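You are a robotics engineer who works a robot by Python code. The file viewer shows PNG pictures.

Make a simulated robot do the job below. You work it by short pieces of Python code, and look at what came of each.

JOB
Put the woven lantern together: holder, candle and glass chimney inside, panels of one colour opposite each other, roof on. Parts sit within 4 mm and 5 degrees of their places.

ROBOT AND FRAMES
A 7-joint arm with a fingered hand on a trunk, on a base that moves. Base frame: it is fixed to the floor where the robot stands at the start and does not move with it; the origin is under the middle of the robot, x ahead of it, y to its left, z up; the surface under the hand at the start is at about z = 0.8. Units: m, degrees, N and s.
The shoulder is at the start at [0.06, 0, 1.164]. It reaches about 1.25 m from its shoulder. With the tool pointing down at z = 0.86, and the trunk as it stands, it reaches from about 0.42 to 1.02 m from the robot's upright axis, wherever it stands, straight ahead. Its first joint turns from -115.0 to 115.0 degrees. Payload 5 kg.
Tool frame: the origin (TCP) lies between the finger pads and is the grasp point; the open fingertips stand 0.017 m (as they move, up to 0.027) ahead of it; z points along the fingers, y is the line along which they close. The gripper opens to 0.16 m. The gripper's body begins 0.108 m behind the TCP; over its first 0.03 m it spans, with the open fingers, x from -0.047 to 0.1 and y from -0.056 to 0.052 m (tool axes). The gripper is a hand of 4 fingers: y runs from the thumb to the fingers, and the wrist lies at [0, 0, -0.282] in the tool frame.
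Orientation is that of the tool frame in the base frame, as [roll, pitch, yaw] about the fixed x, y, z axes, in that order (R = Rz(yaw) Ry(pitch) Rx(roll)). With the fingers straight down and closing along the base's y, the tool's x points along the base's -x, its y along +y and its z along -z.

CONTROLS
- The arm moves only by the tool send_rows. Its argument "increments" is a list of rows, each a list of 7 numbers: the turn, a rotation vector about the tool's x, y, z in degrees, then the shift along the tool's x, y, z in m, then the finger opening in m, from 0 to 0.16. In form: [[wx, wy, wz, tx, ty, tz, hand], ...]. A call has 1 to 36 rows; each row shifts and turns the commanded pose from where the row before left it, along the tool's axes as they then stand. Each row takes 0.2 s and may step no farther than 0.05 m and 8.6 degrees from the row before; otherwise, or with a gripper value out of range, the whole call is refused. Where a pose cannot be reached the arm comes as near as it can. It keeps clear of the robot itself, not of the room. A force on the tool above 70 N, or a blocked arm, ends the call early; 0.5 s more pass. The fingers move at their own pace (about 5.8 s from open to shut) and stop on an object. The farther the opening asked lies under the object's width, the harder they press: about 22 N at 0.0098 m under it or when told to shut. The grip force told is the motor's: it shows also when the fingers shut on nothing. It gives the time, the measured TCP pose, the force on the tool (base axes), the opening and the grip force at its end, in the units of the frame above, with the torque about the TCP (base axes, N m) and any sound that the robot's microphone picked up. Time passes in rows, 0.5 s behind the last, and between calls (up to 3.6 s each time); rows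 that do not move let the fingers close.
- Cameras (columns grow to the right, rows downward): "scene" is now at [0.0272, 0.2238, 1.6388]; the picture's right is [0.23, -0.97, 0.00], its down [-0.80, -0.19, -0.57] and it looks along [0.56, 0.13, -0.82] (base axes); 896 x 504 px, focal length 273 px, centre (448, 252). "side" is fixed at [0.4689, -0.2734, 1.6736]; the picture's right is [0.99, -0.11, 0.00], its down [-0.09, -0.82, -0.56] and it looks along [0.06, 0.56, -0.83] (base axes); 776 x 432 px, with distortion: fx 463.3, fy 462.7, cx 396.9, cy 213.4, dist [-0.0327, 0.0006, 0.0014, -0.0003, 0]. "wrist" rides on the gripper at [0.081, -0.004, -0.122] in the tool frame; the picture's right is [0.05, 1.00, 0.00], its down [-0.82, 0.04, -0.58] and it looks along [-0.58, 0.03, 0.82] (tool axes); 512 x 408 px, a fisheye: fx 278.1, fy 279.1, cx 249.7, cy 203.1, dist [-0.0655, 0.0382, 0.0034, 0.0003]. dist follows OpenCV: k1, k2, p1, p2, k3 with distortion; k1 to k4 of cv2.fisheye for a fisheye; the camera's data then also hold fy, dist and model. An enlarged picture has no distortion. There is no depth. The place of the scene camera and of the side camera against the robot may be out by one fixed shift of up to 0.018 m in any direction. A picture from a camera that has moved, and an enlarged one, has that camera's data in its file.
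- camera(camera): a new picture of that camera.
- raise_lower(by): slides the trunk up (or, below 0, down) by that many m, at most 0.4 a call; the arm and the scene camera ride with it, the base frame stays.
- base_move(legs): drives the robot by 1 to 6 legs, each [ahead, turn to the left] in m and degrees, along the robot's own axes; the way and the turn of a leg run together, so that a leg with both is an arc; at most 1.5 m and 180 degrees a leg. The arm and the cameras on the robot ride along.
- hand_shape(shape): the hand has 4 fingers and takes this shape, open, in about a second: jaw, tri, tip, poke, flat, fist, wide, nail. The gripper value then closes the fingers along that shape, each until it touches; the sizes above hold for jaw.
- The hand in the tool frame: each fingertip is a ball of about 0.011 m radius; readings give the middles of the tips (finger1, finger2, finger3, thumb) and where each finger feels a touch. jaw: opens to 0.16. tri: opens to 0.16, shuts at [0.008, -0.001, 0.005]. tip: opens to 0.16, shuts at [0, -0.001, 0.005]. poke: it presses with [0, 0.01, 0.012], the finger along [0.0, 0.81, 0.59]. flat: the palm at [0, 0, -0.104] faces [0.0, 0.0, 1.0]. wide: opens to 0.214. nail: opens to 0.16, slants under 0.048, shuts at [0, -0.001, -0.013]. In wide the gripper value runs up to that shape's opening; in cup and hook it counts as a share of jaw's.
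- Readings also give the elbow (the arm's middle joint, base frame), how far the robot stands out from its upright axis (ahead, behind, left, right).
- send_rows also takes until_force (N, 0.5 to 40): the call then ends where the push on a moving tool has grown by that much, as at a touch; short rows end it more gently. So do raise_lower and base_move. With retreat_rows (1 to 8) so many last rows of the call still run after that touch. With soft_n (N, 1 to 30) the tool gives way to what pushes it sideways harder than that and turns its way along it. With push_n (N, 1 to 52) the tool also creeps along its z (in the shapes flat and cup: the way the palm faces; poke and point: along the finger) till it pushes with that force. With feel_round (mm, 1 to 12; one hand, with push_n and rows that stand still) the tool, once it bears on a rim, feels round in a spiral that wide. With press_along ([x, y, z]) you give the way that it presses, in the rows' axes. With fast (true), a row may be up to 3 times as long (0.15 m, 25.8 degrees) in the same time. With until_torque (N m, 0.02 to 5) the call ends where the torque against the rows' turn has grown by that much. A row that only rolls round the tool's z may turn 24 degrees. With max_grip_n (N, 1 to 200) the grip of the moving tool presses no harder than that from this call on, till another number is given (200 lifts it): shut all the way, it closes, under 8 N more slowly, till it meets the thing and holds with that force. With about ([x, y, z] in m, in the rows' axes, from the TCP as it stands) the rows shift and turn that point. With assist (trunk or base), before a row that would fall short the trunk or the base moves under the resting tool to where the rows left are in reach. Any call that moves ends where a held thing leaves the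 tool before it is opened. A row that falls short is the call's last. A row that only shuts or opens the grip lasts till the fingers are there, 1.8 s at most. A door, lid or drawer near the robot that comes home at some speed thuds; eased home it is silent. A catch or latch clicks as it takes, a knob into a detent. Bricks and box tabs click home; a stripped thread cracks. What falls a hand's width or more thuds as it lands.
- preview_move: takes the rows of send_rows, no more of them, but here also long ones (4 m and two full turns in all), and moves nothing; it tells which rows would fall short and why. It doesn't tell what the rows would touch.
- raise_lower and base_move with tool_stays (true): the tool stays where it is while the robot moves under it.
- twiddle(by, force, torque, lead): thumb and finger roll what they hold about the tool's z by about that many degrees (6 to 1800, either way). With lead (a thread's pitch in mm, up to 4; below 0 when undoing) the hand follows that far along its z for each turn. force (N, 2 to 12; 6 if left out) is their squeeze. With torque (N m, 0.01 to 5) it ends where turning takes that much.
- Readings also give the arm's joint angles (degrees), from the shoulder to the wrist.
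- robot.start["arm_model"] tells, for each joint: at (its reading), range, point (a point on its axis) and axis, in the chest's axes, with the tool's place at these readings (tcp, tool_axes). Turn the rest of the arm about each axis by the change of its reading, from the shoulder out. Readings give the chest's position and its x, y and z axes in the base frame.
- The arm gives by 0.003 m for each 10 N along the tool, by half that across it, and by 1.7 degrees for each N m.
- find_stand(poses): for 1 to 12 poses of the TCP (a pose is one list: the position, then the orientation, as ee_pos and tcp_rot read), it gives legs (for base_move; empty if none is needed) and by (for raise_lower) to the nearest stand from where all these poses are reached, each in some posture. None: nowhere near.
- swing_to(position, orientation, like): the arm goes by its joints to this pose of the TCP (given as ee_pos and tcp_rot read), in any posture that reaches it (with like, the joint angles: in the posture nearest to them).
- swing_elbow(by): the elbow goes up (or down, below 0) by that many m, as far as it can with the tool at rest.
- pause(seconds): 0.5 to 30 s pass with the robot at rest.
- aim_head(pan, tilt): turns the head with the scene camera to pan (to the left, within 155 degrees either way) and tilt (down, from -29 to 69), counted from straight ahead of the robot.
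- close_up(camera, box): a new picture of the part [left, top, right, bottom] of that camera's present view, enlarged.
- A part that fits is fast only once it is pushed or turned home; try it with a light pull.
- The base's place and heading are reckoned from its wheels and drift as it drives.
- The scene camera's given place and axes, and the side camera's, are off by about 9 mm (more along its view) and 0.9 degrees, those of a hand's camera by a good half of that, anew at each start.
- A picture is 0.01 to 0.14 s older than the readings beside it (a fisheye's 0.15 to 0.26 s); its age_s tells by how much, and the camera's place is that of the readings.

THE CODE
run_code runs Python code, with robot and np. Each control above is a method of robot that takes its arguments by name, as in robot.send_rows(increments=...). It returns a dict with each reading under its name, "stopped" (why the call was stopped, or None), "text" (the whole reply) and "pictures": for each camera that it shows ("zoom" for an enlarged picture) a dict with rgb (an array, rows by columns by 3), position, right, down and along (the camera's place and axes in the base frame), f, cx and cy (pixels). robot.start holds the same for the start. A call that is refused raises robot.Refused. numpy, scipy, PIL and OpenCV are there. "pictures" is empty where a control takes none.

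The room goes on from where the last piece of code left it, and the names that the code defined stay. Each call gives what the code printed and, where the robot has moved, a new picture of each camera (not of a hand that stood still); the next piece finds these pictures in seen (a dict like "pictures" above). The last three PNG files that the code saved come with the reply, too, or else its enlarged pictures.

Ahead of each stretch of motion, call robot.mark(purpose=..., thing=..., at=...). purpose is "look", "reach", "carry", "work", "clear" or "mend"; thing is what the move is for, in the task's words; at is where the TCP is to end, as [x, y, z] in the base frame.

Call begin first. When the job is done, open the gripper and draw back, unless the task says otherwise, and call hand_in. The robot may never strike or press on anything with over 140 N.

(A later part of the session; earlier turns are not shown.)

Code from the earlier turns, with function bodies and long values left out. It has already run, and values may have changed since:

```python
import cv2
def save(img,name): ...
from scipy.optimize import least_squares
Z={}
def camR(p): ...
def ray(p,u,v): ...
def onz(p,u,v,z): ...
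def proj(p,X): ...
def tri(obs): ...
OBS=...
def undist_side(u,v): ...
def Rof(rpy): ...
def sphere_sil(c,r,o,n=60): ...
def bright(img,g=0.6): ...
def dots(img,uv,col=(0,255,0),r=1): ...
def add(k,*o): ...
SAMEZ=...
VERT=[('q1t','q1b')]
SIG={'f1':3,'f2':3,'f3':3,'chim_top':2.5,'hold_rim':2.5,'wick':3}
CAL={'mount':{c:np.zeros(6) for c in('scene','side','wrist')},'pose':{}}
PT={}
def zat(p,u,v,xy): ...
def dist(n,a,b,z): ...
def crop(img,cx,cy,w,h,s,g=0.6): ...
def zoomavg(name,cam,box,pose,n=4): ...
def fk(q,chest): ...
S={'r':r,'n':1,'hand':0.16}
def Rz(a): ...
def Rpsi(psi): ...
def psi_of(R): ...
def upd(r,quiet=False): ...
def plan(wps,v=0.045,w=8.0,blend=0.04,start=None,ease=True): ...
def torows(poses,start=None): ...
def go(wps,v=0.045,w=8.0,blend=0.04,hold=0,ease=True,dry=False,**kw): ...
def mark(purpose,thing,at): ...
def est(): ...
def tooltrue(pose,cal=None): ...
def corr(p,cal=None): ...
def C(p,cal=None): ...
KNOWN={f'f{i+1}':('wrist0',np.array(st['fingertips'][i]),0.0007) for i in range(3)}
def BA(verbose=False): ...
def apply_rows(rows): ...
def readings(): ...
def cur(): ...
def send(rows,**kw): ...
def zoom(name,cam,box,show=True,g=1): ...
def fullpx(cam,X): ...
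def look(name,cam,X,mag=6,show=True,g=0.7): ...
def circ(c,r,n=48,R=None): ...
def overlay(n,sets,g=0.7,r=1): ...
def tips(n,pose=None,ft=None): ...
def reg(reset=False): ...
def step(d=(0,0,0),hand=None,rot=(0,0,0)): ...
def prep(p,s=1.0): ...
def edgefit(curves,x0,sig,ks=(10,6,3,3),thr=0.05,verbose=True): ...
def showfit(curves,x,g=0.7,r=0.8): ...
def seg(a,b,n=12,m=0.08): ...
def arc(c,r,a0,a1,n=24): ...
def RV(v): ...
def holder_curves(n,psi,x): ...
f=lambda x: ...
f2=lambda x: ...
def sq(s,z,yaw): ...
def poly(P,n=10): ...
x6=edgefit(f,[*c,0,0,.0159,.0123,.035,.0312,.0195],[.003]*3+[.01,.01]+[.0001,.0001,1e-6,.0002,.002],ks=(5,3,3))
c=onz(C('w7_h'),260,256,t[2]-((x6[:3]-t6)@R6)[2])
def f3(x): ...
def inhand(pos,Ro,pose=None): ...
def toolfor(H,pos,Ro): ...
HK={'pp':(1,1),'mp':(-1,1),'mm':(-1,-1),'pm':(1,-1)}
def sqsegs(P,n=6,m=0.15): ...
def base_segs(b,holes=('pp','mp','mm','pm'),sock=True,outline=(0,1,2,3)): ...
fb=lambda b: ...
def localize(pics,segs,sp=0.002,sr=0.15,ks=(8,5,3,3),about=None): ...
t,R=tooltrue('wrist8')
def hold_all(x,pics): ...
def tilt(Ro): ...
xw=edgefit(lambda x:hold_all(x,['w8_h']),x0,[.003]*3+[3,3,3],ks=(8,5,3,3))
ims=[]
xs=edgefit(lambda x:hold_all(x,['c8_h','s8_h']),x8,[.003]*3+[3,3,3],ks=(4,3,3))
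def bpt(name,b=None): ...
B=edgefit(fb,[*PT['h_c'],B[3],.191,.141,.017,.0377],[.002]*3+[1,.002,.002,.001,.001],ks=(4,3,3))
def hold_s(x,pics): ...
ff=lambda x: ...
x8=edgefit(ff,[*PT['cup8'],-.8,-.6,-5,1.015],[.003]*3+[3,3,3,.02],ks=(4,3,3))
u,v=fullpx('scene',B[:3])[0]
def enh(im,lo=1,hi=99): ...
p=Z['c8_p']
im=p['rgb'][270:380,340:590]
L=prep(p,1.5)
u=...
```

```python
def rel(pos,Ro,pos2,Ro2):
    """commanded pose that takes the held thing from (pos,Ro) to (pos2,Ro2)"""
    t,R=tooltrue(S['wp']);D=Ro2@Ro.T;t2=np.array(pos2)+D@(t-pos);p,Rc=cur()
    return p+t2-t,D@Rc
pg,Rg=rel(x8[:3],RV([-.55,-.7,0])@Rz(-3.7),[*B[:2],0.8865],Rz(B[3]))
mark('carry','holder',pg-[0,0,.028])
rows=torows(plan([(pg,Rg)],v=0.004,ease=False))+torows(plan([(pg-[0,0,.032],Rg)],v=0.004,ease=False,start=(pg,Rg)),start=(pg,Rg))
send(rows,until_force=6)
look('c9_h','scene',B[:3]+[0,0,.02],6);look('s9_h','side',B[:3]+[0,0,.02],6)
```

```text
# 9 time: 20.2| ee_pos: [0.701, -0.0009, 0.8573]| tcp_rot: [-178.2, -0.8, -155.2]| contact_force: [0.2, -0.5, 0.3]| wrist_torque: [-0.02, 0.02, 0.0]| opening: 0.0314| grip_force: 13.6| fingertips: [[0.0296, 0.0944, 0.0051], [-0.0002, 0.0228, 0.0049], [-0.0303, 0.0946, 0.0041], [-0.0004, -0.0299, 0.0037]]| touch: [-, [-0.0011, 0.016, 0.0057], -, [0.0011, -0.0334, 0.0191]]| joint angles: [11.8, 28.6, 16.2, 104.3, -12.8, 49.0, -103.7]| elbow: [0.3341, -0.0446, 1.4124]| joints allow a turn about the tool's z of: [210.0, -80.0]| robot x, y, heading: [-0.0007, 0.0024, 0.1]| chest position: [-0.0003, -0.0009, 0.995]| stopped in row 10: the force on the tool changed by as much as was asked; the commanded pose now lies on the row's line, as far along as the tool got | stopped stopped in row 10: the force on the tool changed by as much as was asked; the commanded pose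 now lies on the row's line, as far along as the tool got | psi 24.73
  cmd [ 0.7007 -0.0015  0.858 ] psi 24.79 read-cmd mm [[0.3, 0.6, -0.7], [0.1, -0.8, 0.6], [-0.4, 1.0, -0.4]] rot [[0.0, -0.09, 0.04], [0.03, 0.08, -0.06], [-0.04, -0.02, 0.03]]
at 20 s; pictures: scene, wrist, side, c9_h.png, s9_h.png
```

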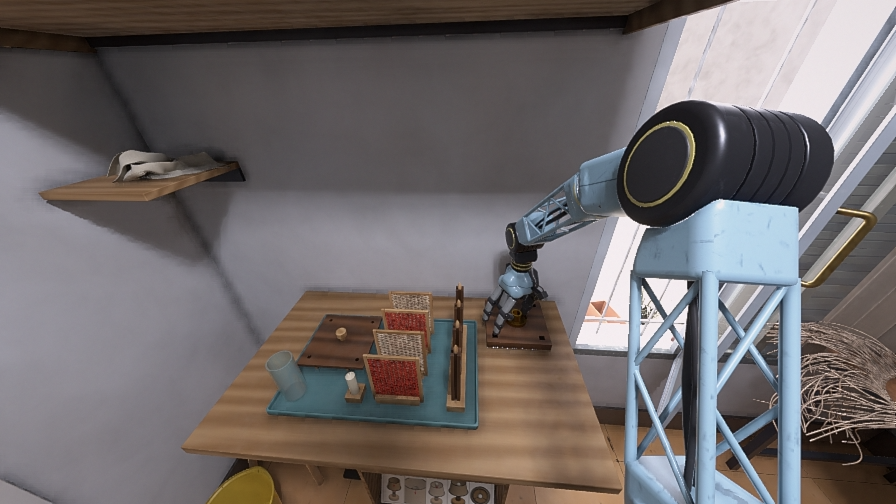

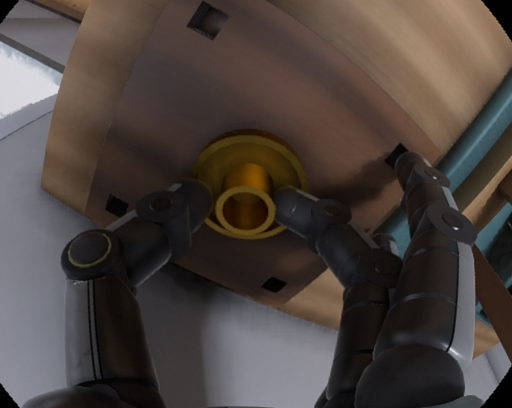

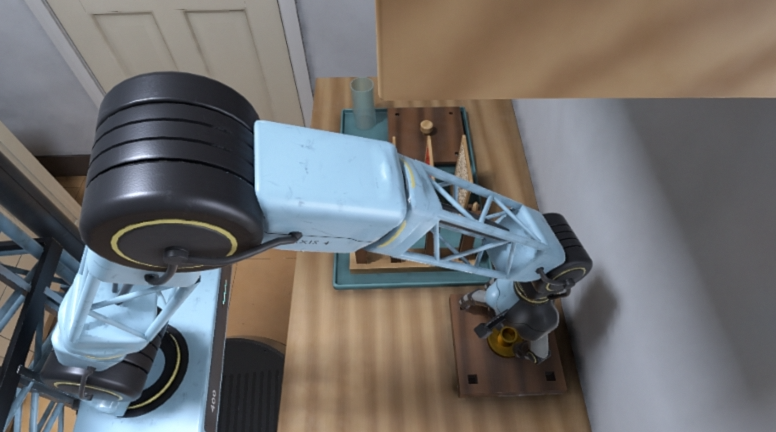

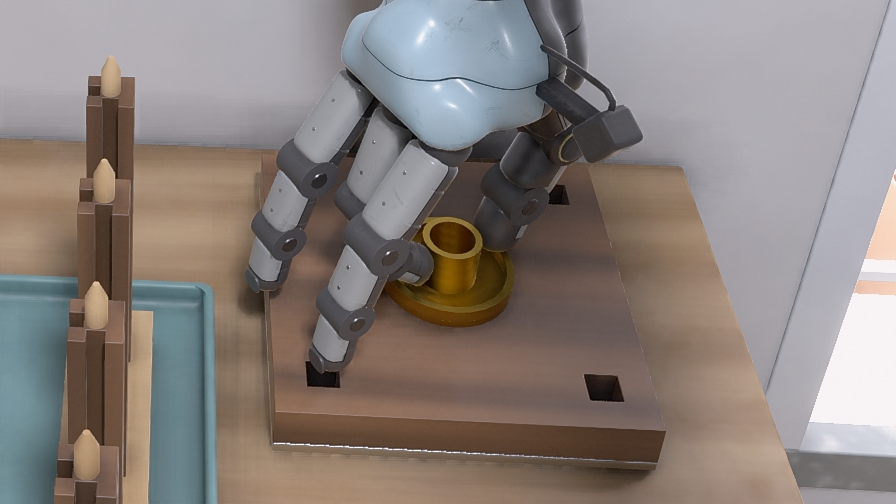

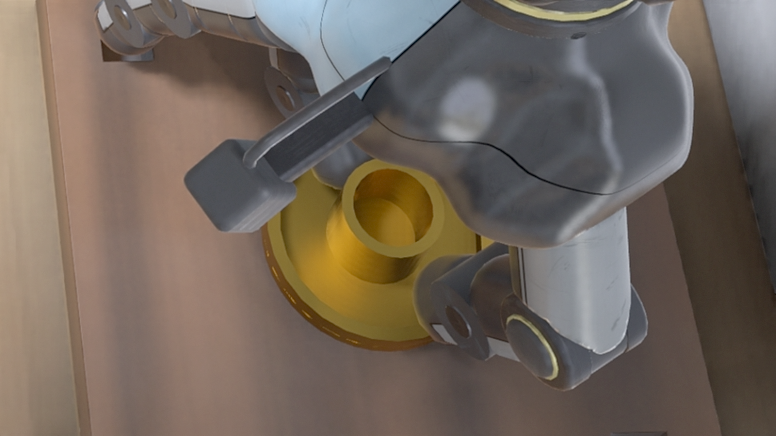

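```python
def scene_loc(name,segs,ks=(4,3)):
    new='scene%d'%S['n']
    CAL['pose'][new]=CAL['pose'].get(Z[name]['pose'],np.zeros(6)).copy();Z[name]['pose']=new;S['sp']=new
    localize([name],segs,sp=0.0005,sr=0.1,ks=ks)
scene_loc('c9_h',base_segs(B,holes=('mm',),sock=False))
x9=edgefit(lambda x:[c for i,c in enumerate(hold_s(x,['c9_h','s9_h'])) if i not in(4,5,6)],[*B[:2],0.859,0,0,B[3],x8[6]],[.003]*3+[3,3,.001,1e-5],ks=(5,3,3));print(x9,x9[:3]-B[:3])
if x9[2]-B[2]<0.0325:
    p,R=cur()
    mark('clear','holder',p+[0,0,.2])
    send([step([0,0,.001],0.046),step(hand=0.046)])
    cd=np.array([*PT['wick'][:2],0.884])
    mark('reach','candle',cd)
    go([(p+[0,0,0.205],),([0.60,0.19,1.065],Rpsi(0),0.04),([*cd[:2],1.04],Rpsi(-50)),(cd,)],blend=0.05,v=0.042)
    look('w11_c','wrist',cd-[0,0,.02],3);look('s11_c','side',cd-[0,0,.02],6)
```

```text
edgefit n 120 used 117 inl 91 med 0.25
  loc scene9 [-0.1365 -0.0108  0.0127] [ 0.0281  0.0199 -0.0644]
  edgefit n 240 used 240 inl 207 med 0.25
[ 0.701  -0.0022  0.8599  2.1172 -0.3753 -4.498   1.0087] [-0.0003 -0.0008  0.0315]
# 10 time: 22.1| ee_pos: [0.7009, -0.0017, 0.86]| tcp_rot: [-178.5, -0.8, -155.1]| contact_force: [0.5, -1.2, 2.1]| wrist_torque: [0.1, 0.02, 0.03]| opening: 0.046| grip_force: 0.0| fingertips: [[0.03, 0.1231, -0.0129], [-0.0002, 0.0326, 0.0062], [-0.0298, 0.1208, -0.0116], [-0.0004, -0.035, 0.004]]| touch: [-, [-0.001, 0.0343, 0.0172], -, -]| joint angles: [11.9, 28.5, 16.3, 104.2, -12.6, 49.2, -104.0]| elbow: [0.3317, -0.0463, 1.4158]| joints allow a turn about the tool's z of: [220.0, -80.0]| robot x, y, heading: [-0.0007, 0.0024, 0.1]| chest position: [-0.0005, -0.001, 0.9951] | stopped None | psi 24.79
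  cmd [ 0.7007 -0.0015  0.859 ] psi 24.79 read-cmd mm [[0.2, -0.2, 1.0], [-0.0, -0.5, 1.5], [-0.8, -0.1, -0.2]] rot [[0.27, 0.04, 0.14], [0.17, 0.1, 0.08], [0.03, 0.05, 0.0]]
# 11 time: 27.3| ee_pos: [0.4678, 0.4562, 0.8842]| tcp_rot: [-179.8, 0.0, 130.1]| contact_force: [-0.6, 0.0, 0.7]| wrist_torque: [0.0, 0.04, 0.04]| opening: 0.0394| grip_force: 0.1| fingertips: [[0.0298, 0.1251, -0.0154], [0.0008, 0.0292, 0.0056], [-0.0298, 0.1201, -0.0112], [0.0001, -0.0311, 0.0037]]| joint angles: [-26.7, 25.3, 27.0, 107.8, -14.6, 50.5, 20.9]| elbow: [0.2717, 0.1281, 1.4302]| joints allow a turn about the tool's z of: [0.0, -230.0]| robot x, y, heading: [-0.0007, 0.0024, 0.1]| chest position: [-0.0006, -0.0008, 0.9953] | stopped None | psi -50.00
  cmd [0.4659 0.4552 0.884 ] psi -50.00 read-cmd mm [[1.9, 1.0, 0.2], [0.8, -0.3, 2.4], [-0.7, 1.5, 1.8]] rot [[-0.13, 0.15, 0.1], [-0.17, 0.11, -0.02], [-0.21, 0.23, -0.02]]
at 27 s; pictures: scene, wrist, side, w11_c.png, s11_c.png
```

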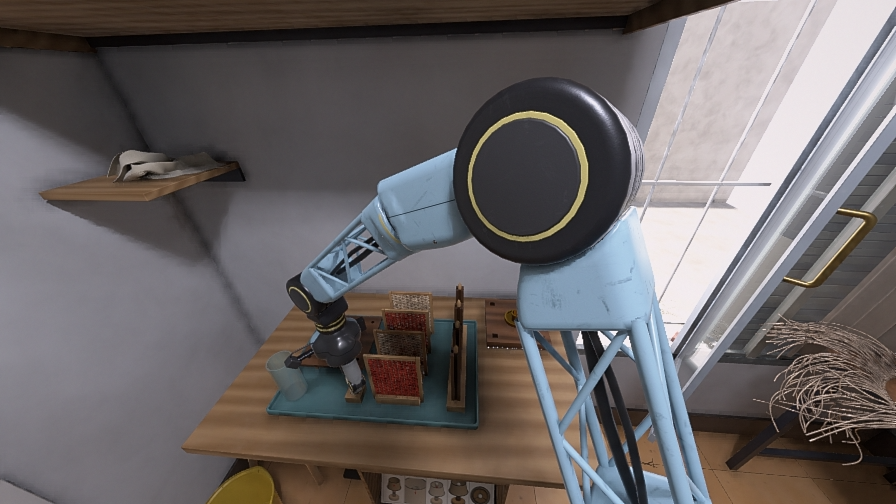

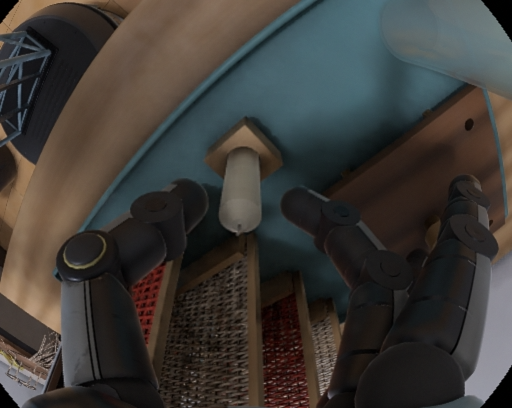

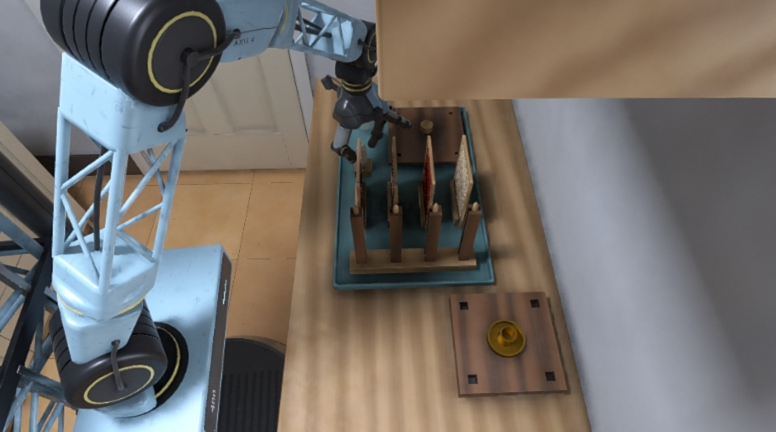

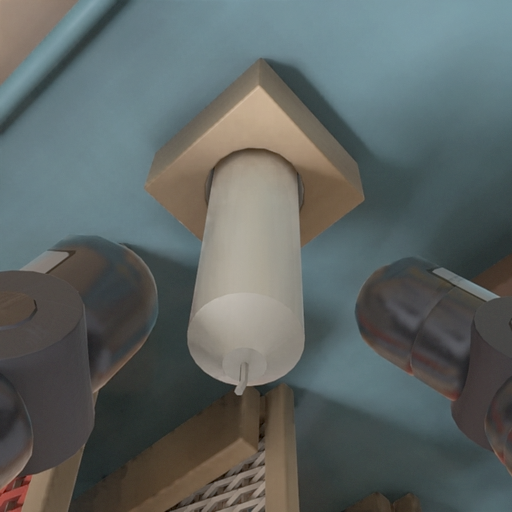

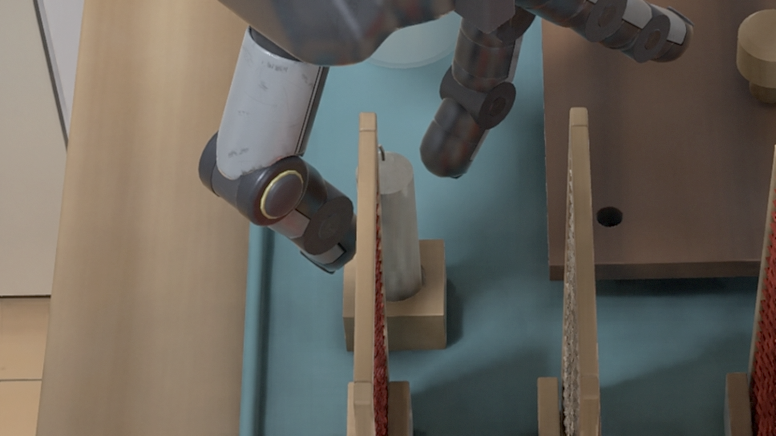

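```python
def cyl_sil(n,c,Ro,r,z0,z1,N=14):
    o=(C_pos(n)-c)@Ro;a=np.arctan2(o[1],o[0]);d=np.hypot(o[0],o[1])
    if d<r*1.5: return []
    b=np.arccos(r/d)
    return [seg([r*np.cos(a+s*b),r*np.sin(a+s*b),z0],[r*np.cos(a+s*b),r*np.sin(a+s*b),z1],N,0)@Ro.T+c for s in(1,-1)]
def C_pos(n): return corr(Z[n])[0]
def candle_curves(x,pics,z1=-0.055):
    Ro=RV([x[3],x[4],0]);out=[]
    for n in pics: out+=[(n,X) for X in [arc([0,0,0],x[5],0,350,30)@Ro.T+x[:3]]+cyl_sil(n,x[:3],Ro,x[5],-0.003,z1)]
    return out
fc=lambda x:candle_curves(x,['w4_c','c4_h','w2','w3_h','c_small'])
xc=edgefit(fc,[*PT['wick'][:2],0.889,0,0,.0106],[.003]*3+[2,2,.001],ks=(5,3,3));print(xc)
fc2=lambda x:candle_curves(x,['w11_c'])
c=onz(C('w11_c'),246,339,xc[2])
xc2=edgefit(fc2,[*c,*xc[3:]],[.002]*3+[.5,.5,1e-6],ks=(5,3,3));t,R=tooltrue(S['wp']);print(xc2,'in tool',(xc2[:3]-t)@R,(c-t)@R)
look('s11_h','side',B[:3]+[0,0,.02],6,show=False)
def hold_free(x,pics):
    Rr=RV([x[3],x[4],0]);ro,ri,Ro,Ri,dz=x6[5:10]*1.0087
    L=[arc([0,0,0],ro,0,350,30),arc([0,0,0],ri,0,350,30),arc([0,0,-dz],Ro,0,350,40),arc([0,0,-dz],Ri,0,350,40),arc([0,0,-.0305],Ro,170,290)]
    return [(n,X@Rr.T+x[:3]) for n in pics for X in L]
fh=lambda x:hold_free(x,['s11_h'])
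xh=edgefit(fh,[*B[:2],0.859,0,0],[.001,.001,.003,3,3],ks=(5,3,3));print(xh,xh[:3]-B[:3])
save(np.hstack(showfit(fc2,xc2)+showfit(fc,xc)[:1]),'a.png');save(showfit(lambda x:fh(x)+[('s11_h',X) for X in base_segs(B,sock=False)],xh)[0],'b.png')
```

```text
Traceback (most recent call last):
  File "code40", line 13, in <module>
    xc=edgefit(fc,[*PT['wick'][:2],0.889,0,0,.0106],[.003]*3+[2,2,.001],ks=(5,3,3));print(xc)
  File "code31", line 29, in edgefit
    so=least_squares(res,x,loss='cauchy',f_scale=max(0.7,k/5),x_scale=sig);x=so.x
  File "code31", line 28, in res
    return np.concatenate([((pr(n,X)-m[0])*m[1]).sum(1)*m[2] for (n,X),m in zip(curves(x),M)]+[(x-x0)/sig])
                             ~~~~~~~^~~~~
ValueError: operands could not be broadcast together with shapes (14,2) (30,2)
at 27 s; pictures: none, as the robot has not moved
```

```python
def candle_curves(x,pics,z1=-0.055):
    Ro=RV([x[3],x[4],0]);out=[]
    for n in pics: out+=[(n,X) for X in [arc([0,0,0],x[5],0,350,30)@Ro.T+x[:3]]+([] if n in('w4_c','w3_h') else cyl_sil(n,x[:3],Ro,x[5],-0.003,z1))]
    return out
fc=lambda x:candle_curves(x,['w4_c','c4_h','w2','w3_h','c_small'])
xc=edgefit(fc,[*PT['wick'][:2],0.889,0,0,.0106],[.003]*3+[2,2,.001],ks=(5,3,3));print(xc)
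fc2=lambda x:candle_curves(x,['w11_c'])
c=onz(C('w11_c'),246,339,xc[2])
xc2=edgefit(fc2,[*c,*xc[3:]],[.002]*3+[.5,.5,1e-6],ks=(5,3,3));t,R=tooltrue(S['wp']);print(xc2,'in tool',(xc2[:3]-t)@R,(c-t)@R)
look('s11_h','side',B[:3]+[0,0,.02],6,show=False)
def hold_free(x,pics):
    Rr=RV([x[3],x[4],0]);ro,ri,Ro,Ri,dz=x6[5:10]*1.0087
    L=[arc([0,0,0],ro,0,350,30),arc([0,0,0],ri,0,350,30),arc([0,0,-dz],Ro,0,350,40),arc([0,0,-dz],Ri,0,350,40),arc([0,0,-.0305],Ro,170,290)]
    return [(n,X@Rr.T+x[:3]) for n in pics for X in L]
fh=lambda x:hold_free(x,['s11_h'])
xh=edgefit(fh,[*B[:2],0.859,0,0],[.001,.001,.003,3,3],ks=(5,3,3));print(xh,xh[:3]-B[:3])
save(np.hstack(showfit(fc2,xc2)+showfit(fc,xc)[:1]),'a.png');save(showfit(lambda x:fh(x)+[('s11_h',X) for X in base_segs(B,sock=False)],xh)[0],'b.png')
```

```text
edgefit n 234 used 234 inl 205 med 0.49
[ 0.4662  0.4554  0.8899 -0.0175  1.4989  0.0111]
  edgefit n 58 used 58 inl 56 med 0.01
[0.4649 0.4535 0.891  0.1533 0.0931 0.0111] in tool [-0.0006 -0.0027 -0.0053] [-0.0009 -0.0026 -0.0042]
  edgefit n 164 used 164 inl 163 med 0.23
[ 0.7031  0.0015  0.8514 -0.0095  0.0216] [0.0019 0.0029 0.0231]
at 27 s; pictures: a.png, b.png
```

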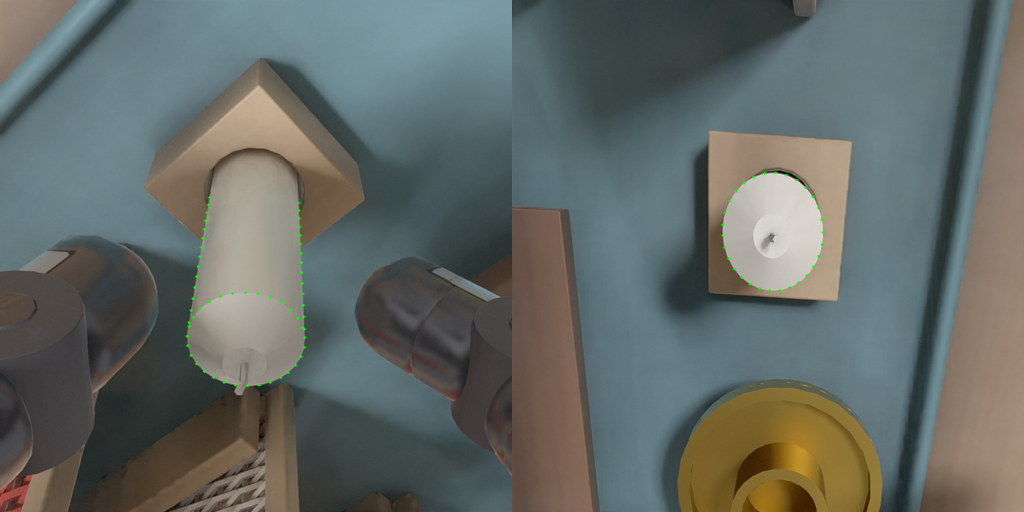

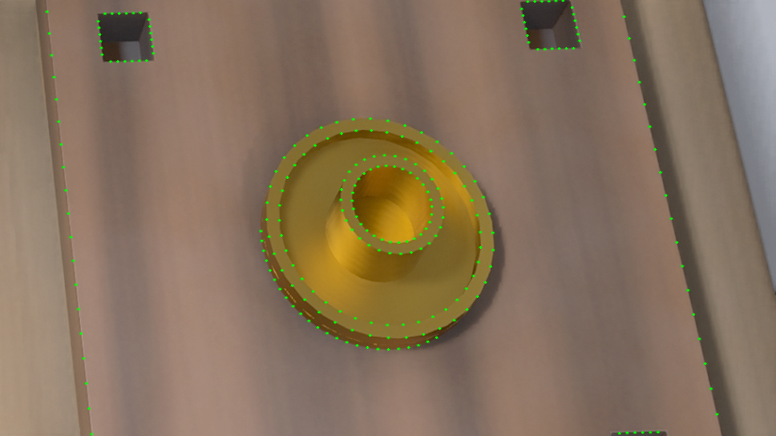

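```python
HC=onz(C('s11_h'),*proj(C('s11_h'),xh[:3]),B[2]+0.0305);print(HC)
send([[0,0,0,-0.0007,-0.0027,0.003,0.03],[0,0,0,0,0,0,0.015]])
look('w12_c','wrist',cd-[0,0,.03],3,show=False)
if S['r']['grip_force']>8:
    p,R=cur()
    mark('carry','candle',[*HC[:2],0.908])
    go([(p+[0,0,0.20],),([0.52,0.37,1.125],Rpsi(-38)),([*HC[:2],1.125],Rpsi(15)),([*HC[:2],0.948],)],blend=0.05,v=0.04)
    t,R=tooltrue(S['wp'])
    look('w13_c','wrist',t-[0,0,.04],3);look('s13_c','side',HC+[0,0,.02],6);look('c13_c','scene',HC+[0,0,.0],6)
```

```text
[ 0.701  -0.001   0.8588]
# 12 time: 28.7| ee_pos: [0.4658, 0.4536, 0.882]| tcp_rot: [-179.8, 0.0, 130.1]| contact_force: [-0.5, 0.2, -0.4]| wrist_torque: [0.02, 0.01, -0.01]| opening: 0.0188| grip_force: 9.6| fingertips: [[0.0296, 0.1131, -0.0051], [0.0006, 0.0187, 0.0064], [-0.03, 0.1133, -0.0052], [-0.0005, -0.021, 0.0042]]| touch: [-, [0.001, 0.0108, 0.0065], -, [0.0008, -0.0111, 0.0031]]| joint angles: [-26.6, 25.2, 27.0, 108.4, -14.6, 49.9, 20.9]| elbow: [0.27, 0.1265, 1.4292]| joints allow a turn about the tool's z of: [0.0, -230.0]| robot x, y, heading: [-0.0007, 0.0024, 0.1]| chest position: [-0.0004, -0.0007, 0.9952] | stopped None | psi -50.00
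  cmd [0.4642 0.4529 0.881 ] psi -50.00 read-cmd mm [[1.6, 0.7, 1.0], [0.8, 0.0, 2.4], [0.2, 0.8, 1.4]] rot [[-0.13, 0.15, 0.1], [-0.06, 0.1, -0.0], [-0.24, 0.08, 0.0]]
# 13 time: 34.0| ee_pos: [0.7001, 0.0004, 0.9492]| tcp_rot: [180.0, 0.1, -165.5]| contact_force: [-0.4, -0.6, 0.8]| wrist_torque: [-0.03, -0.01, 0.01]| opening: 0.0179| grip_force: 6.2| fingertips: [[0.0301, 0.0945, 0.0049], [0.0006, 0.0187, 0.0064], [-0.0302, 0.0937, 0.0052], [-0.0005, -0.021, 0.0042]]| touch: [-, [0.0008, 0.0113, 0.0055], -, [0.0007, -0.0111, 0.0034]]| joint angles: [15.7, 23.1, 20.0, 100.2, -9.0, 58.3, -97.0]| elbow: [0.2898, -0.0484, 1.4334]| joints allow a turn about the tool's z of: [280.0, -70.0]| robot x, y, heading: [-0.0007, 0.0024, 0.1]| chest position: [-0.0005, -0.0009, 0.9953] | stopped None | psi 15.00
  cmd [ 0.701 -0.001  0.948] psi 15.00 read-cmd mm [[-0.9, 1.4, 1.2], [-1.5, -0.7, 2.9], [-0.4, -0.2, 1.3]] rot [[0.03, -0.1, -0.5], [0.08, 0.03, -0.43], [0.08, -0.06, -0.4]]
at 34 s; pictures: scene, wrist, side, w13_c.png, s13_c.png, c13_c.png
```

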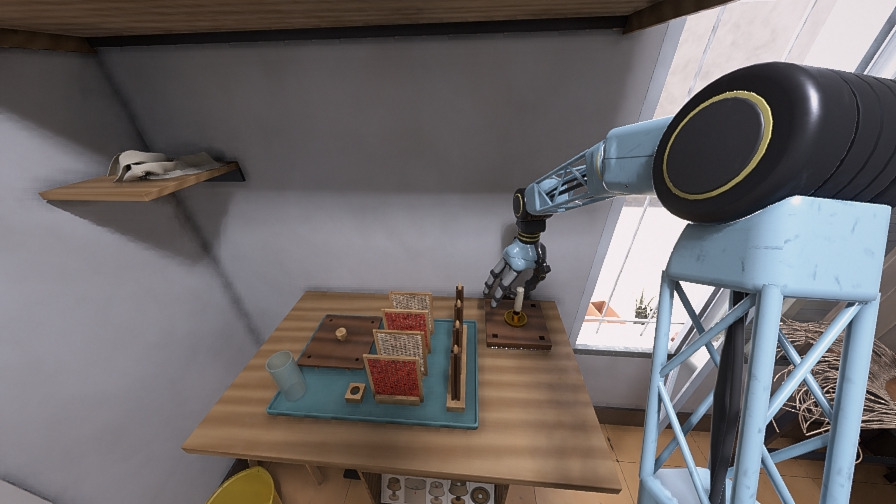

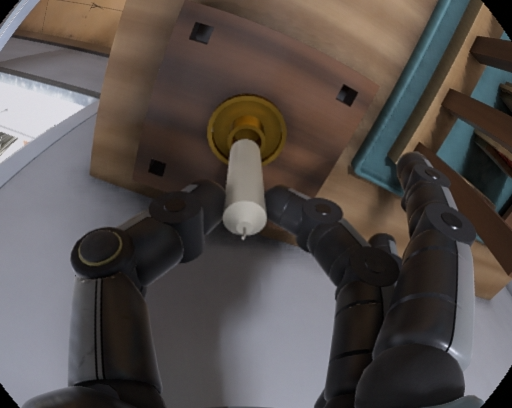

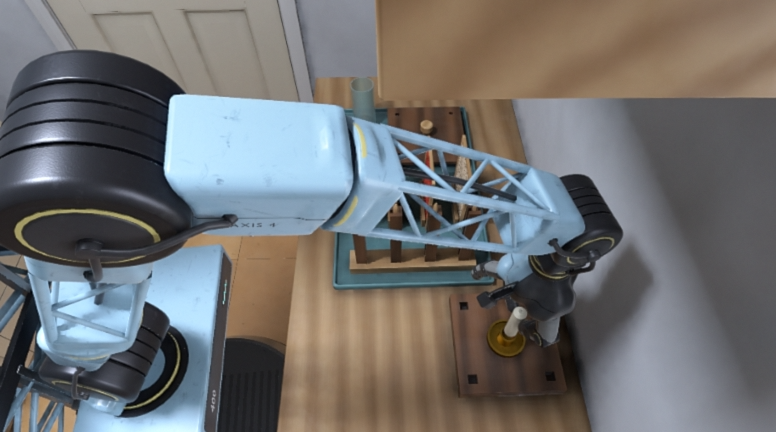

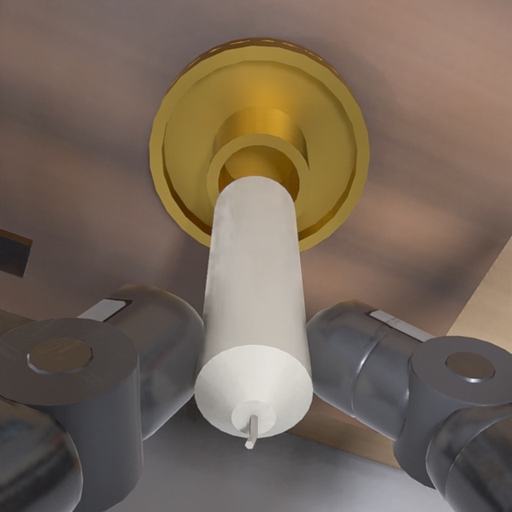

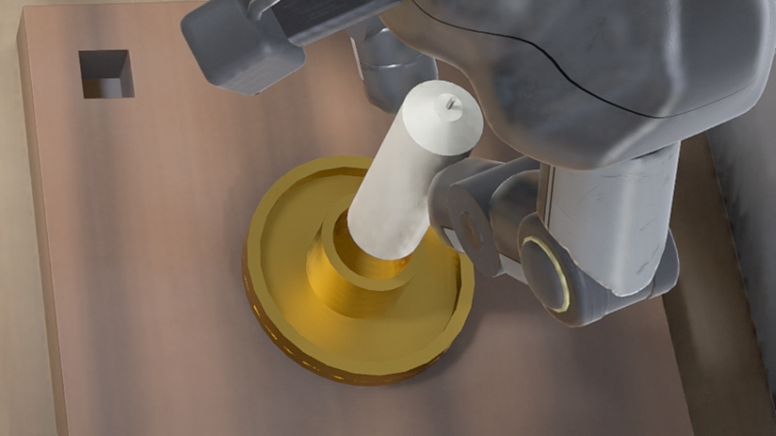

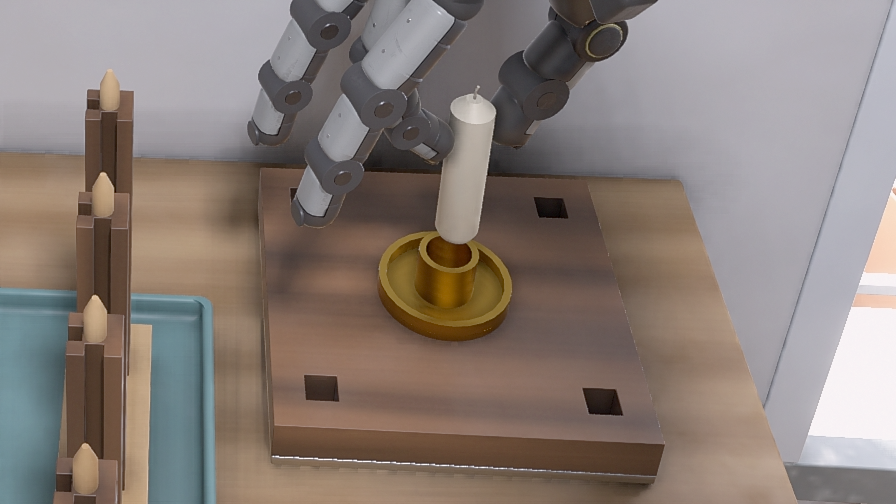

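```python
scene_loc('c13_c',base_segs(B,holes=('mm','mp','pm'),sock=False))
HSEG=[X for _,X in hold_free([*HC,0,0],['x'])][:4]
for k in ('mm','mp','pm'): look('w13_'+k,'wrist',bpt('h_'+k),5,show=False)
localize(['w13_mm','w13_mp','w13_pm'],base_segs(B,sock=False),ks=(12,8,5,3,3))
def candle2(x,pics):
    Ro=RV([x[3],x[4],0]);out=[]
    for n in pics:
        o=C_pos(n)-x[:3];a=np.degrees(np.arctan2(o[1],o[0]))
        out+=[(n,X) for X in [arc([0,0,0],x[5],0,350,30)@Ro.T+x[:3],arc([0,0,-x[6]],x[7],a-50,a+50,12)@Ro.T+x[:3]]+cyl_sil(n,x[:3],Ro,x[5],-0.02,-0.07)]
    return out
t,R=tooltrue(S['wp'])
c=tri([(C('w13_c'),254,391),(C('s13_c'),442,117),(C('c13_c'),473,109)]);print(c)
f=lambda x:candle2(x,['w13_c','s13_c','c13_c'])
x=edgefit(f,[*c[0],0,0,.011,.08,.010],[.003]*3+[3,3,.0005,.003,.001],ks=(8,5,3,3));foot=x[:3]+RV([x[3],x[4],0])@[0,0,-x[6]];print(x,'foot-cup',foot-HC,(x[:3]-t)@R)
ims=showfit(lambda x:f(x)+[(n,X) for n in('w13_c','s13_c','c13_c') for X in HSEG],x)
save(ims[0],'a.png');save(ims[1],'b.png');save(crop(ims[2],450,220,300,280,2.5,1),'c.png')
```

```text
edgefit n 168 used 165 inl 152 med 0.24
  loc scene13 [-0.0147 -0.0116  0.0236] [ 0.0268  0.034  -0.0539]
  edgefit n 576 used 133 inl 109 med 0.31
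  loc wrist13 [1.0156 0.8621 1.2904] [-0.1655  0.016   0.1226]
(array([ 0.6999, -0.0015,  0.9586]), [0.001443566309508646, 0.0007558232364502666, 0.0007482015722376384])
  edgefit n 210 used 198 inl 125 med 0.29
[ 0.7001 -0.002   0.9577 -0.5485 -0.0258  0.0111  0.0826  0.0097] foot-cup [-0.0009 -0.0018  0.0163] [ 0.0013 -0.0015 -0.0063]
at 34 s; pictures: a.png, b.png, c.png
```

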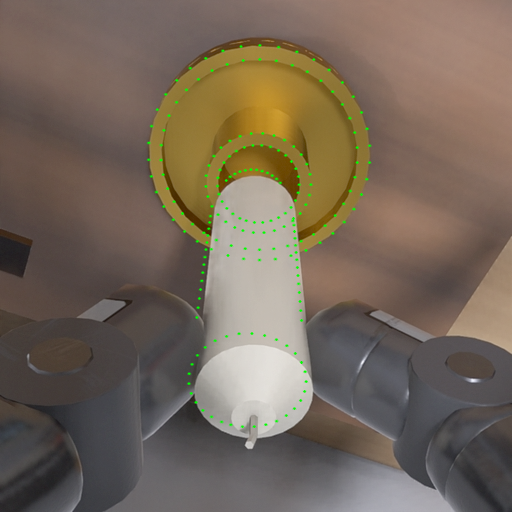

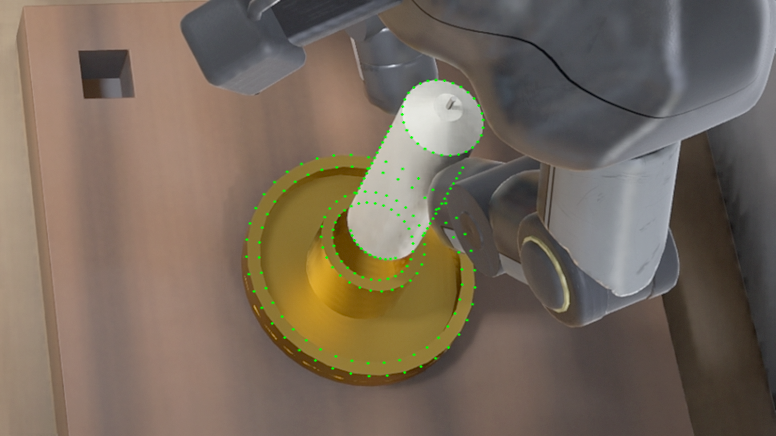

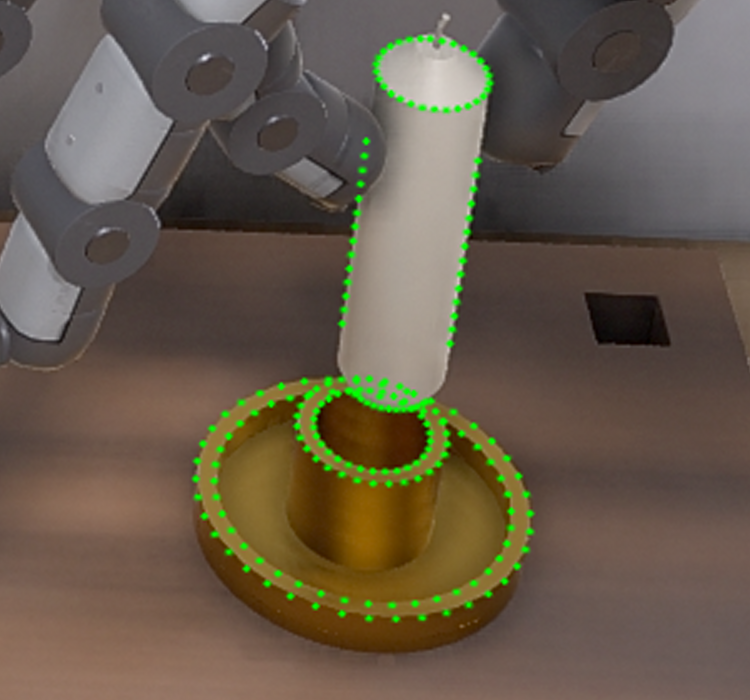

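```python
def featobs(n,center,segs,ks=(6,4,3)):
    """image position of 'center' after shifting (and scaling) its outline to fit"""
    R=corr(Z[n])[1];o=C_pos(n);d=(center-o)/np.linalg.norm(center-o);a=np.cross(d,R[1]);a/=np.linalg.norm(a);b=np.cross(d,a)
    f=lambda x:[(n,(X-center)*x[2]+center+a*x[0]+b*x[1]) for X in segs]
    x=edgefit(f,[0,0,1],[.005,.005,.05],ks=ks,verbose=False)
    return (n,*proj(C(n),center+a*x[0]+b*x[1]))
def holeobs(n,k): return featobs(n,bpt('h_'+k),base_segs(B,holes=(k,),sock=False,outline=()))
for k in HK: OBS['h_'+k]=[holeobs(o[0],k) for o in OBS['h_'+k] if not(o[0]=='c8_h' and k=='pp')]
for k in ('mm','mp','pm'): add('h_'+k,holeobs('w13_'+k,k),holeobs('c13_c',k))
def ringobs(n,u,v,z,rs): c=onz(C(n),u,v,z);return featobs(n,c,[arc(c,r,0,350,36) for r in rs],ks=(4,3,3))
OBS['can13']=[ringobs('w13_c',254,391,.958,[.011]),ringobs('s13_c',442,117,.958,[.011]),ringobs('c13_c',473,109,.958,[.011])]
OBS['cup13']=[featobs(n,HC,HSEG[:2],ks=(3,2)) for n in('w13_c','s11_h','c13_c')]
OBS['wick13']=[('w13_c',249,444),('s13_c',456,102),('c13_c',477.5,87)];SIG['wick13']=2
add('wick',('w11_c',239,391));add('cb1',('w11_c',145,185))
print(OBS['can13'],OBS['cup13'])
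def BA(verbose=False,sf=0.01,sc=0.004):
    names=list(OBS); poses=sorted(({Z[o[0]]['pose'] for k in names for o in OBS[k]}|{v[0] for v in KNOWN.values()})-{'side'})
    cams=['scene','side','wrist'];CAL.setdefault('int',{c:np.zeros(3) for c in cams})
    def kn(k,cal=None): t,R=tooltrue(KNOWN[k][0],cal); return t+R@KNOWN[k][1]
    x0=np.concatenate([CAL['mount'][c] for c in cams]+[CAL['pose'].get(q,np.zeros(6)) for q in poses]+[PT[k] if k in PT else (kn(k) if k in KNOWN else tri([(C(n),u,v) for n,u,v in OBS[k]])[0]) for k in names]+[CAL['int'][c] for c in cams])
    byp={}
    for i,k in enumerate(names):
        for n,u,v in OBS[k]: byp.setdefault(n,[]).append((i,u,v,SIG.get(k,1.2)))
    byp={n:np.array(v) for n,v in byp.items()}
    idx={k:i for i,k in enumerate(names)}
    def unp(x):
        cal={'mount':{c:x[6*i:6*i+6] for i,c in enumerate(cams)},'pose':{q:x[18+6*i:24+6*i] for i,q in enumerate(poses)},'int':dict(zip(cams,x[-9:].reshape(3,3)))}
        return cal,x[18+6*len(poses):-9].reshape(-1,3)
    def res(x,det=False):
        cal,X=unp(x);r=[];D=[];cache={}
        for n,a in byp.items():
            p=Z[n]
            if p['pose'] not in cache: cache[p['pose']]=corr(p,cal)
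            pos,R=cache[p['pose']];c=(X[a[:,0].astype(int)]-pos)@R.T;it=cal['int'][p['cam']]
            e=p['f']*((1+it[0])*c[:,:2]/c[:,2:]+it[1:])+[p['cx'],p['cy']]-a[:,1:3]
            r.append((e/a[:,3:]).ravel())
            if det: D+=[(names[int(i)],n,ee) for i,ee in zip(a[:,0],e)]
        if det: return D
        for c in cams:
            s=0.55 if c=='wrist' else 1
            r.append(cal['mount'][c]/(s*np.array([.007,.007,.010,.012,.012,.012])));r.append(cal['int'][c]/[sf,sc,sc])
        for q in poses: r.append(cal['pose'][q]/np.array([.0009 if q[0]=='w' else .0003]*3+[.0015 if q[0]=='w' else .0007]*3))
        for k in KNOWN: r.append((X[idx[k]]-kn(k,cal))/KNOWN[k][2])
        for g in SAMEZ:
            z=X[[idx[k] for k in g],2]; r.append((z-z.mean())/0.0002)
        for a,b in VERT: r.append((X[idx[a],:2]-X[idx[b],:2])/0.0004)
        for pre in('h_','r_'):
            Q=X[[idx[pre+k] for k in HK]];d=np.linalg.norm(Q-np.roll(Q,1,0),axis=1)
            if pre=='h_': dm=d.mean()
            r.append((d-dm)/0.0002);r.append([(np.linalg.norm(Q[0]-Q[2])-np.linalg.norm(Q[1]-Q[3]))/0.0002])
        return np.concatenate(r)
    s=least_squares(res,x0,loss='soft_l1',f_scale=1.5,x_scale=0.001)
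    cal,X=unp(s.x); CAL['mount']=cal['mount'];CAL['int']=cal['int'];CAL['pose'].update(cal['pose'])
    for k,i in idx.items(): PT[k]=X[i]
    D=res(s.x,True)
    print('cost',s.cost,'rms',np.sqrt(np.mean([d[2]**2 for d in D])))
    for d in D:
        if np.abs(d[2]).max()>3: print('  big',d)
    for c in cams: print(c,CAL['mount'][c][:3]*1000,np.degrees(CAL['mount'][c][3:]),CAL['int'][c])
    for q in poses: print(q,CAL['pose'][q][:3]*1000,np.degrees(CAL['pose'][q][3:]))
    for k in (names if verbose is True else (verbose or [])): print(k,PT[k])
def C(p,cal=None):
    if isinstance(p,str): p=Z[p]
    pos,R=corr(p,cal); q=dict(p); it=CAL['int'][p['cam']] if 'int' in CAL else np.zeros(3)
    q.update(position=pos,right=R[0],down=R[1],along=R[2],f=p['f']*(1+it[0]),cx=p['cx']+p['f']*it[1],cy=p['cy']+p['f']*it[2]); q.pop('_R',None); return q
for k in ['h_'+k for k in HK]+['can13','cup13']: SIG[k]=0.7
BA([],sf=1e-5,sc=1e-5)
BA(['h_c','can13','cup13'])
```

```text
[('w13_c', np.float64(253.28970890894462), np.float64(393.10700156406267)), ('s13_c', np.float64(442.26675175944115), np.float64(117.0431336834011)), ('c13_c', np.float64(472.74224433566997), np.float64(109.09598858637318))] [('w13_c', np.float64(258.5037424153727), np.float64(184.27986940500094)), ('s11_h', np.float64(391.6058419873291), np.float64(203.47720554485227)), ('c13_c', np.float64(448.4314364576461), np.float64(251.26801615386074))]
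cost 89.02219486237742 rms 0.8827236148266505
  big ('wick', 'c_small', array([ 0.9556, -3.0171]))
  big ('f3', 'c_small', array([ 3.1231, -1.4532]))
  big ('cb1', 'c_small', array([-4.073 ,  0.9091]))
  big ('hold_rim', 's_small', array([-0.0956,  5.062 ]))
  big ('hold_rim', 'w3_h', array([0.9667, 3.5229]))
  big ('f3', 'w0_f', array([-1.6373, -4.0446]))
  big ('cb1', 'c1_c', array([-3.1108, -1.0017]))
  big ('wick13', 's13_c', array([ 0.3576, -4.3317]))
scene [-1.9838 10.5451 14.0849] [ 0.0906  0.6754 -0.8778] [ 0. -0.  0.]
side [-3.7971 -0.1183 -2.2286] [-0.4776 -0.1421  0.0073] [-0. -0. -0.]
wrist [ 1.2472 -6.7172 -0.7761] [-0.3912 -0.1862  0.5652] [-0. -0. -0.]
scene0 [ 0.3869 -0.0016 -0.1467] [ 0.0379 -0.0418  0.0159]
scene1 [-0.1168  0.0916  0.0676] [ 0.0066 -0.0077  0.0017]
scene13 [-0.0483 -0.0284  0.0053] [-0.0038  0.0189 -0.0136]
scene4 [-0.1263  0.0307 -0.0351] [-0.0164  0.014  -0.0022]
scene8 [-0.034  -0.0203 -0.0382] [ 0.0006  0.0178 -0.0094]
wrist0 [-0.0685  0.129   0.2444] [-0.0617  0.1167  0.0165]
wrist11 [ 0.8094  0.7868 -0.1624] [-0.0064  0.0016  0.0012]
wrist13 [ 0.6563 -0.4011  0.8172] [ 0.1736 -0.229   0.0597]
wrist3 [-1.4954 -0.8495  0.4148] [-0.0594  0.0334 -0.4301]
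wrist4 [-0.5344 -0.1011  0.4228] [0.0017 0.0087 0.0396]
wrist8 [ 0.605  -0.2376 -0.3412] [-0.0371 -0.0127  0.0392]
cost 84.39132514878007 rms 0.8533566613728457
  big ('f3', 'c_small', array([ 3.3744, -1.4449]))
  big ('cb1', 'c_small', array([-4.2799,  1.245 ]))
  big ('hold_rim', 's_small', array([0.0556, 4.8548]))
  big ('hold_rim', 'w3_h', array([1.0003, 3.2757]))
  big ('f3', 'w0_f', array([-1.133 , -3.7845]))
  big ('wick13', 's13_c', array([ 0.3544, -3.7711]))
scene [-2.7969 11.5118 13.6393] [ 0.1985  0.6393 -0.903 ] [ 0.0013 -0.0004  0.003 ]
side [-4.5784 -0.783   3.4704] [-0.3875 -0.1679  0.0032] [-0.0065 -0.0003  0.0009]
wrist [ 1.3196 -6.9814 -0.2529] [-0.545  -0.1297  0.5408] [-0.0014 -0.0007 -0.004 ]
scene0 [ 0.2345  0.0394 -0.0329] [ 0.0427 -0.0441  0.0171]
scene1 [-0.0526  0.066   0.0179] [ 0.0073 -0.0045  0.0029]
scene13 [-0.0457 -0.039   0.0082] [-0.0045  0.0184 -0.0153]
scene4 [-0.0805  0.0151 -0.0614] [-0.0173  0.0137 -0.0028]
scene8 [-0.0302 -0.0277 -0.0355] [-0.0005  0.0175 -0.0104]
wrist0 [-0.1083  0.0456  0.0502] [-0.0303  0.1271  0.0235]
wrist11 [ 0.7181  0.8073 -0.1391] [-0.0059  0.0033  0.0006]
wrist13 [ 0.571  -0.3128  0.732 ] [ 0.1193 -0.2204  0.0567]
wrist3 [-1.4189 -0.7143  0.1635] [-0.0531  0.0334 -0.4473]
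wrist4 [-0.4867 -0.0412  0.503 ] [0.0059 0.0017 0.0329]
wrist8 [ 0.4685 -0.2791 -0.2516] [-0.0453 -0.0134  0.0379]
h_c [ 0.7014 -0.0017  0.8286]
can13 [ 0.6998 -0.0019  0.9593]
cup13 [ 0.7006 -0.0014  0.8597]
at 34 s; pictures: none, as the robot has not moved
```

```python
B=edgefit(fb,[*PT['h_c'],B[3],.191,.141,.017,.0377],[.002]*3+[1,.002,.002,.001,.001],ks=(4,3,3));print(B)
HC=PT['cup13'].copy();HSEG=[X for _,X in hold_free([*HC,0,0],['x'])][:4]
t,R=tooltrue(S['wp'])
x=edgefit(f,[*PT['can13'],-.5,0,.011,.083,.0097],[.003]*3+[3,3,.0005,.003,.001],ks=(5,3,3));foot=x[:3]+RV([x[3],x[4],0])@[0,0,-x[6]];print(x,'foot-cup',foot-HC,(x[:3]-t)@R)
ims=showfit(lambda x:f(x)+[(n,X) for n in('w13_c','s13_c','c13_c') for X in HSEG],x)
save(ims[0],'a.png');save(ims[1],'b.png');save(crop(ims[2],450,220,300,280,2.5,1),'c.png')
```

```text
edgefit n 672 used 484 inl 471 med 0.25
[ 0.7012 -0.0017  0.8287 -4.46    0.1904  0.1405  0.0168  0.0374]
  edgefit n 210 used 206 inl 141 med 0.51
[ 0.6999 -0.0019  0.9594 -0.6932 -0.0767  0.0111  0.0838  0.0097] foot-cup [-0.0006 -0.0014  0.016 ] [ 0.0007 -0.0003 -0.0087]
at 34 s; pictures: a.png, b.png, c.png
```

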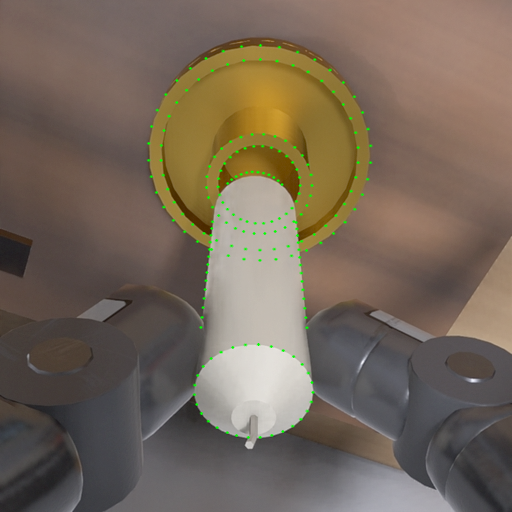

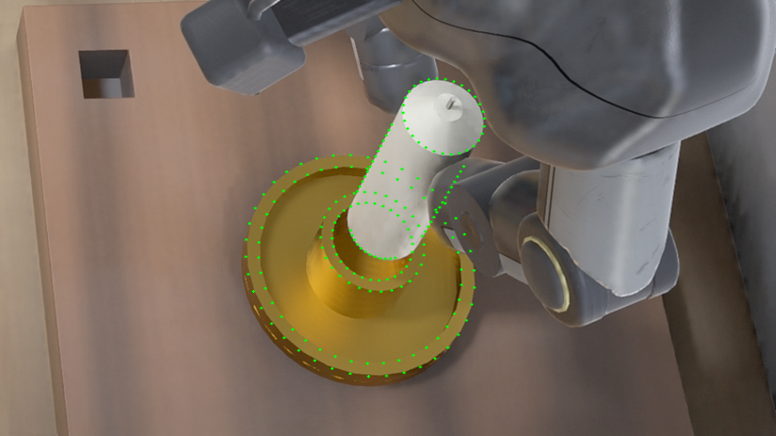

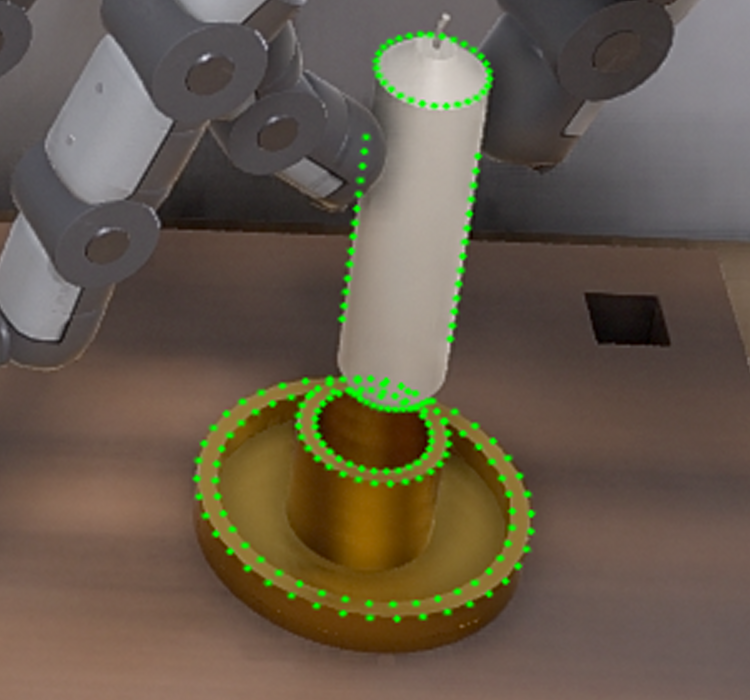

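```python
look('s13_d','side',HC+[0,0,.02],6,show=False)
o=ringobs('s13_d',*proj(C('s13_d'),x[:3]),.958,[.011]);print(onz(C('s13_d'),*o[1:],.958)-onz(C('s13_c'),*OBS['can13'][1][1:],.958))
def insert(pg,Rg,depth,F,v1=0.004,v2=0.0045,**kw):
    rows=torows(plan([(pg,Rg)],v=v1,w=2,ease=False))+torows(plan([(pg-[0,0,depth],Rg)],v=v2,ease=False,start=(pg,Rg)),start=(pg,Rg))
    return send(rows,until_force=F,**kw)
pg,Rg=rel(foot,RV([x[3],x[4],0]),HC+[0,0,.007],np.eye(3))
mark('carry','candle',pg-[0,0,.033])
insert(pg,Rg,0.037,3.5)
look('w14_c','wrist',cur()[0]-[0,0,.04],3);look('c14_c','scene',HC+[0,0,.0],6)
```

```text
[ 0.0001 -0.0001  0.    ]
# 14 time: 37.0| ee_pos: [0.7023, 0.0008, 0.9082]| tcp_rot: [179.3, 0.2, -165.4]| contact_force: [-0.3, -0.5, 0.1]| wrist_torque: [-0.02, 0.02, 0.04]| opening: 0.0184| grip_force: 6.3| fingertips: [[0.0301, 0.0945, 0.0049], [0.0006, 0.0187, 0.0064], [-0.0302, 0.0937, 0.0052], [-0.0005, -0.021, 0.0042]]| touch: [-, [0.0014, 0.0107, 0.0066], -, [0.0007, -0.0107, 0.0042]]| joint angles: [15.5, 25.7, 19.7, 102.1, -9.7, 53.8, -96.6]| elbow: [0.3068, -0.052, 1.4284]| joints allow a turn about the tool's z of: [260.0, -70.0]| robot x, y, heading: [-0.0007, 0.0024, 0.1]| chest position: [-0.0004, -0.0009, 0.9952]| stopped in row 12: the force on the tool changed by as much as was asked; the commanded pose now lies on the row's line, as far along as the tool got | stopped stopped in row 12: the force on the tool changed by as much as was asked; the commanded pose now lies on the row's line, as far along as the tool got | psi 15.00
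  cmd [ 0.7022 -0.      0.9085] psi 14.63 read-cmd mm [[0.1, 0.8, -0.3], [0.0, -0.5, 0.6], [-0.1, 0.2, -1.0]] rot [[0.09, 0.04, -0.03], [-0.03, -0.03, 0.09], [-0.05, -0.0, -0.1]]
at 37 s; pictures: scene, wrist, side, w14_c.png, c14_c.png
```

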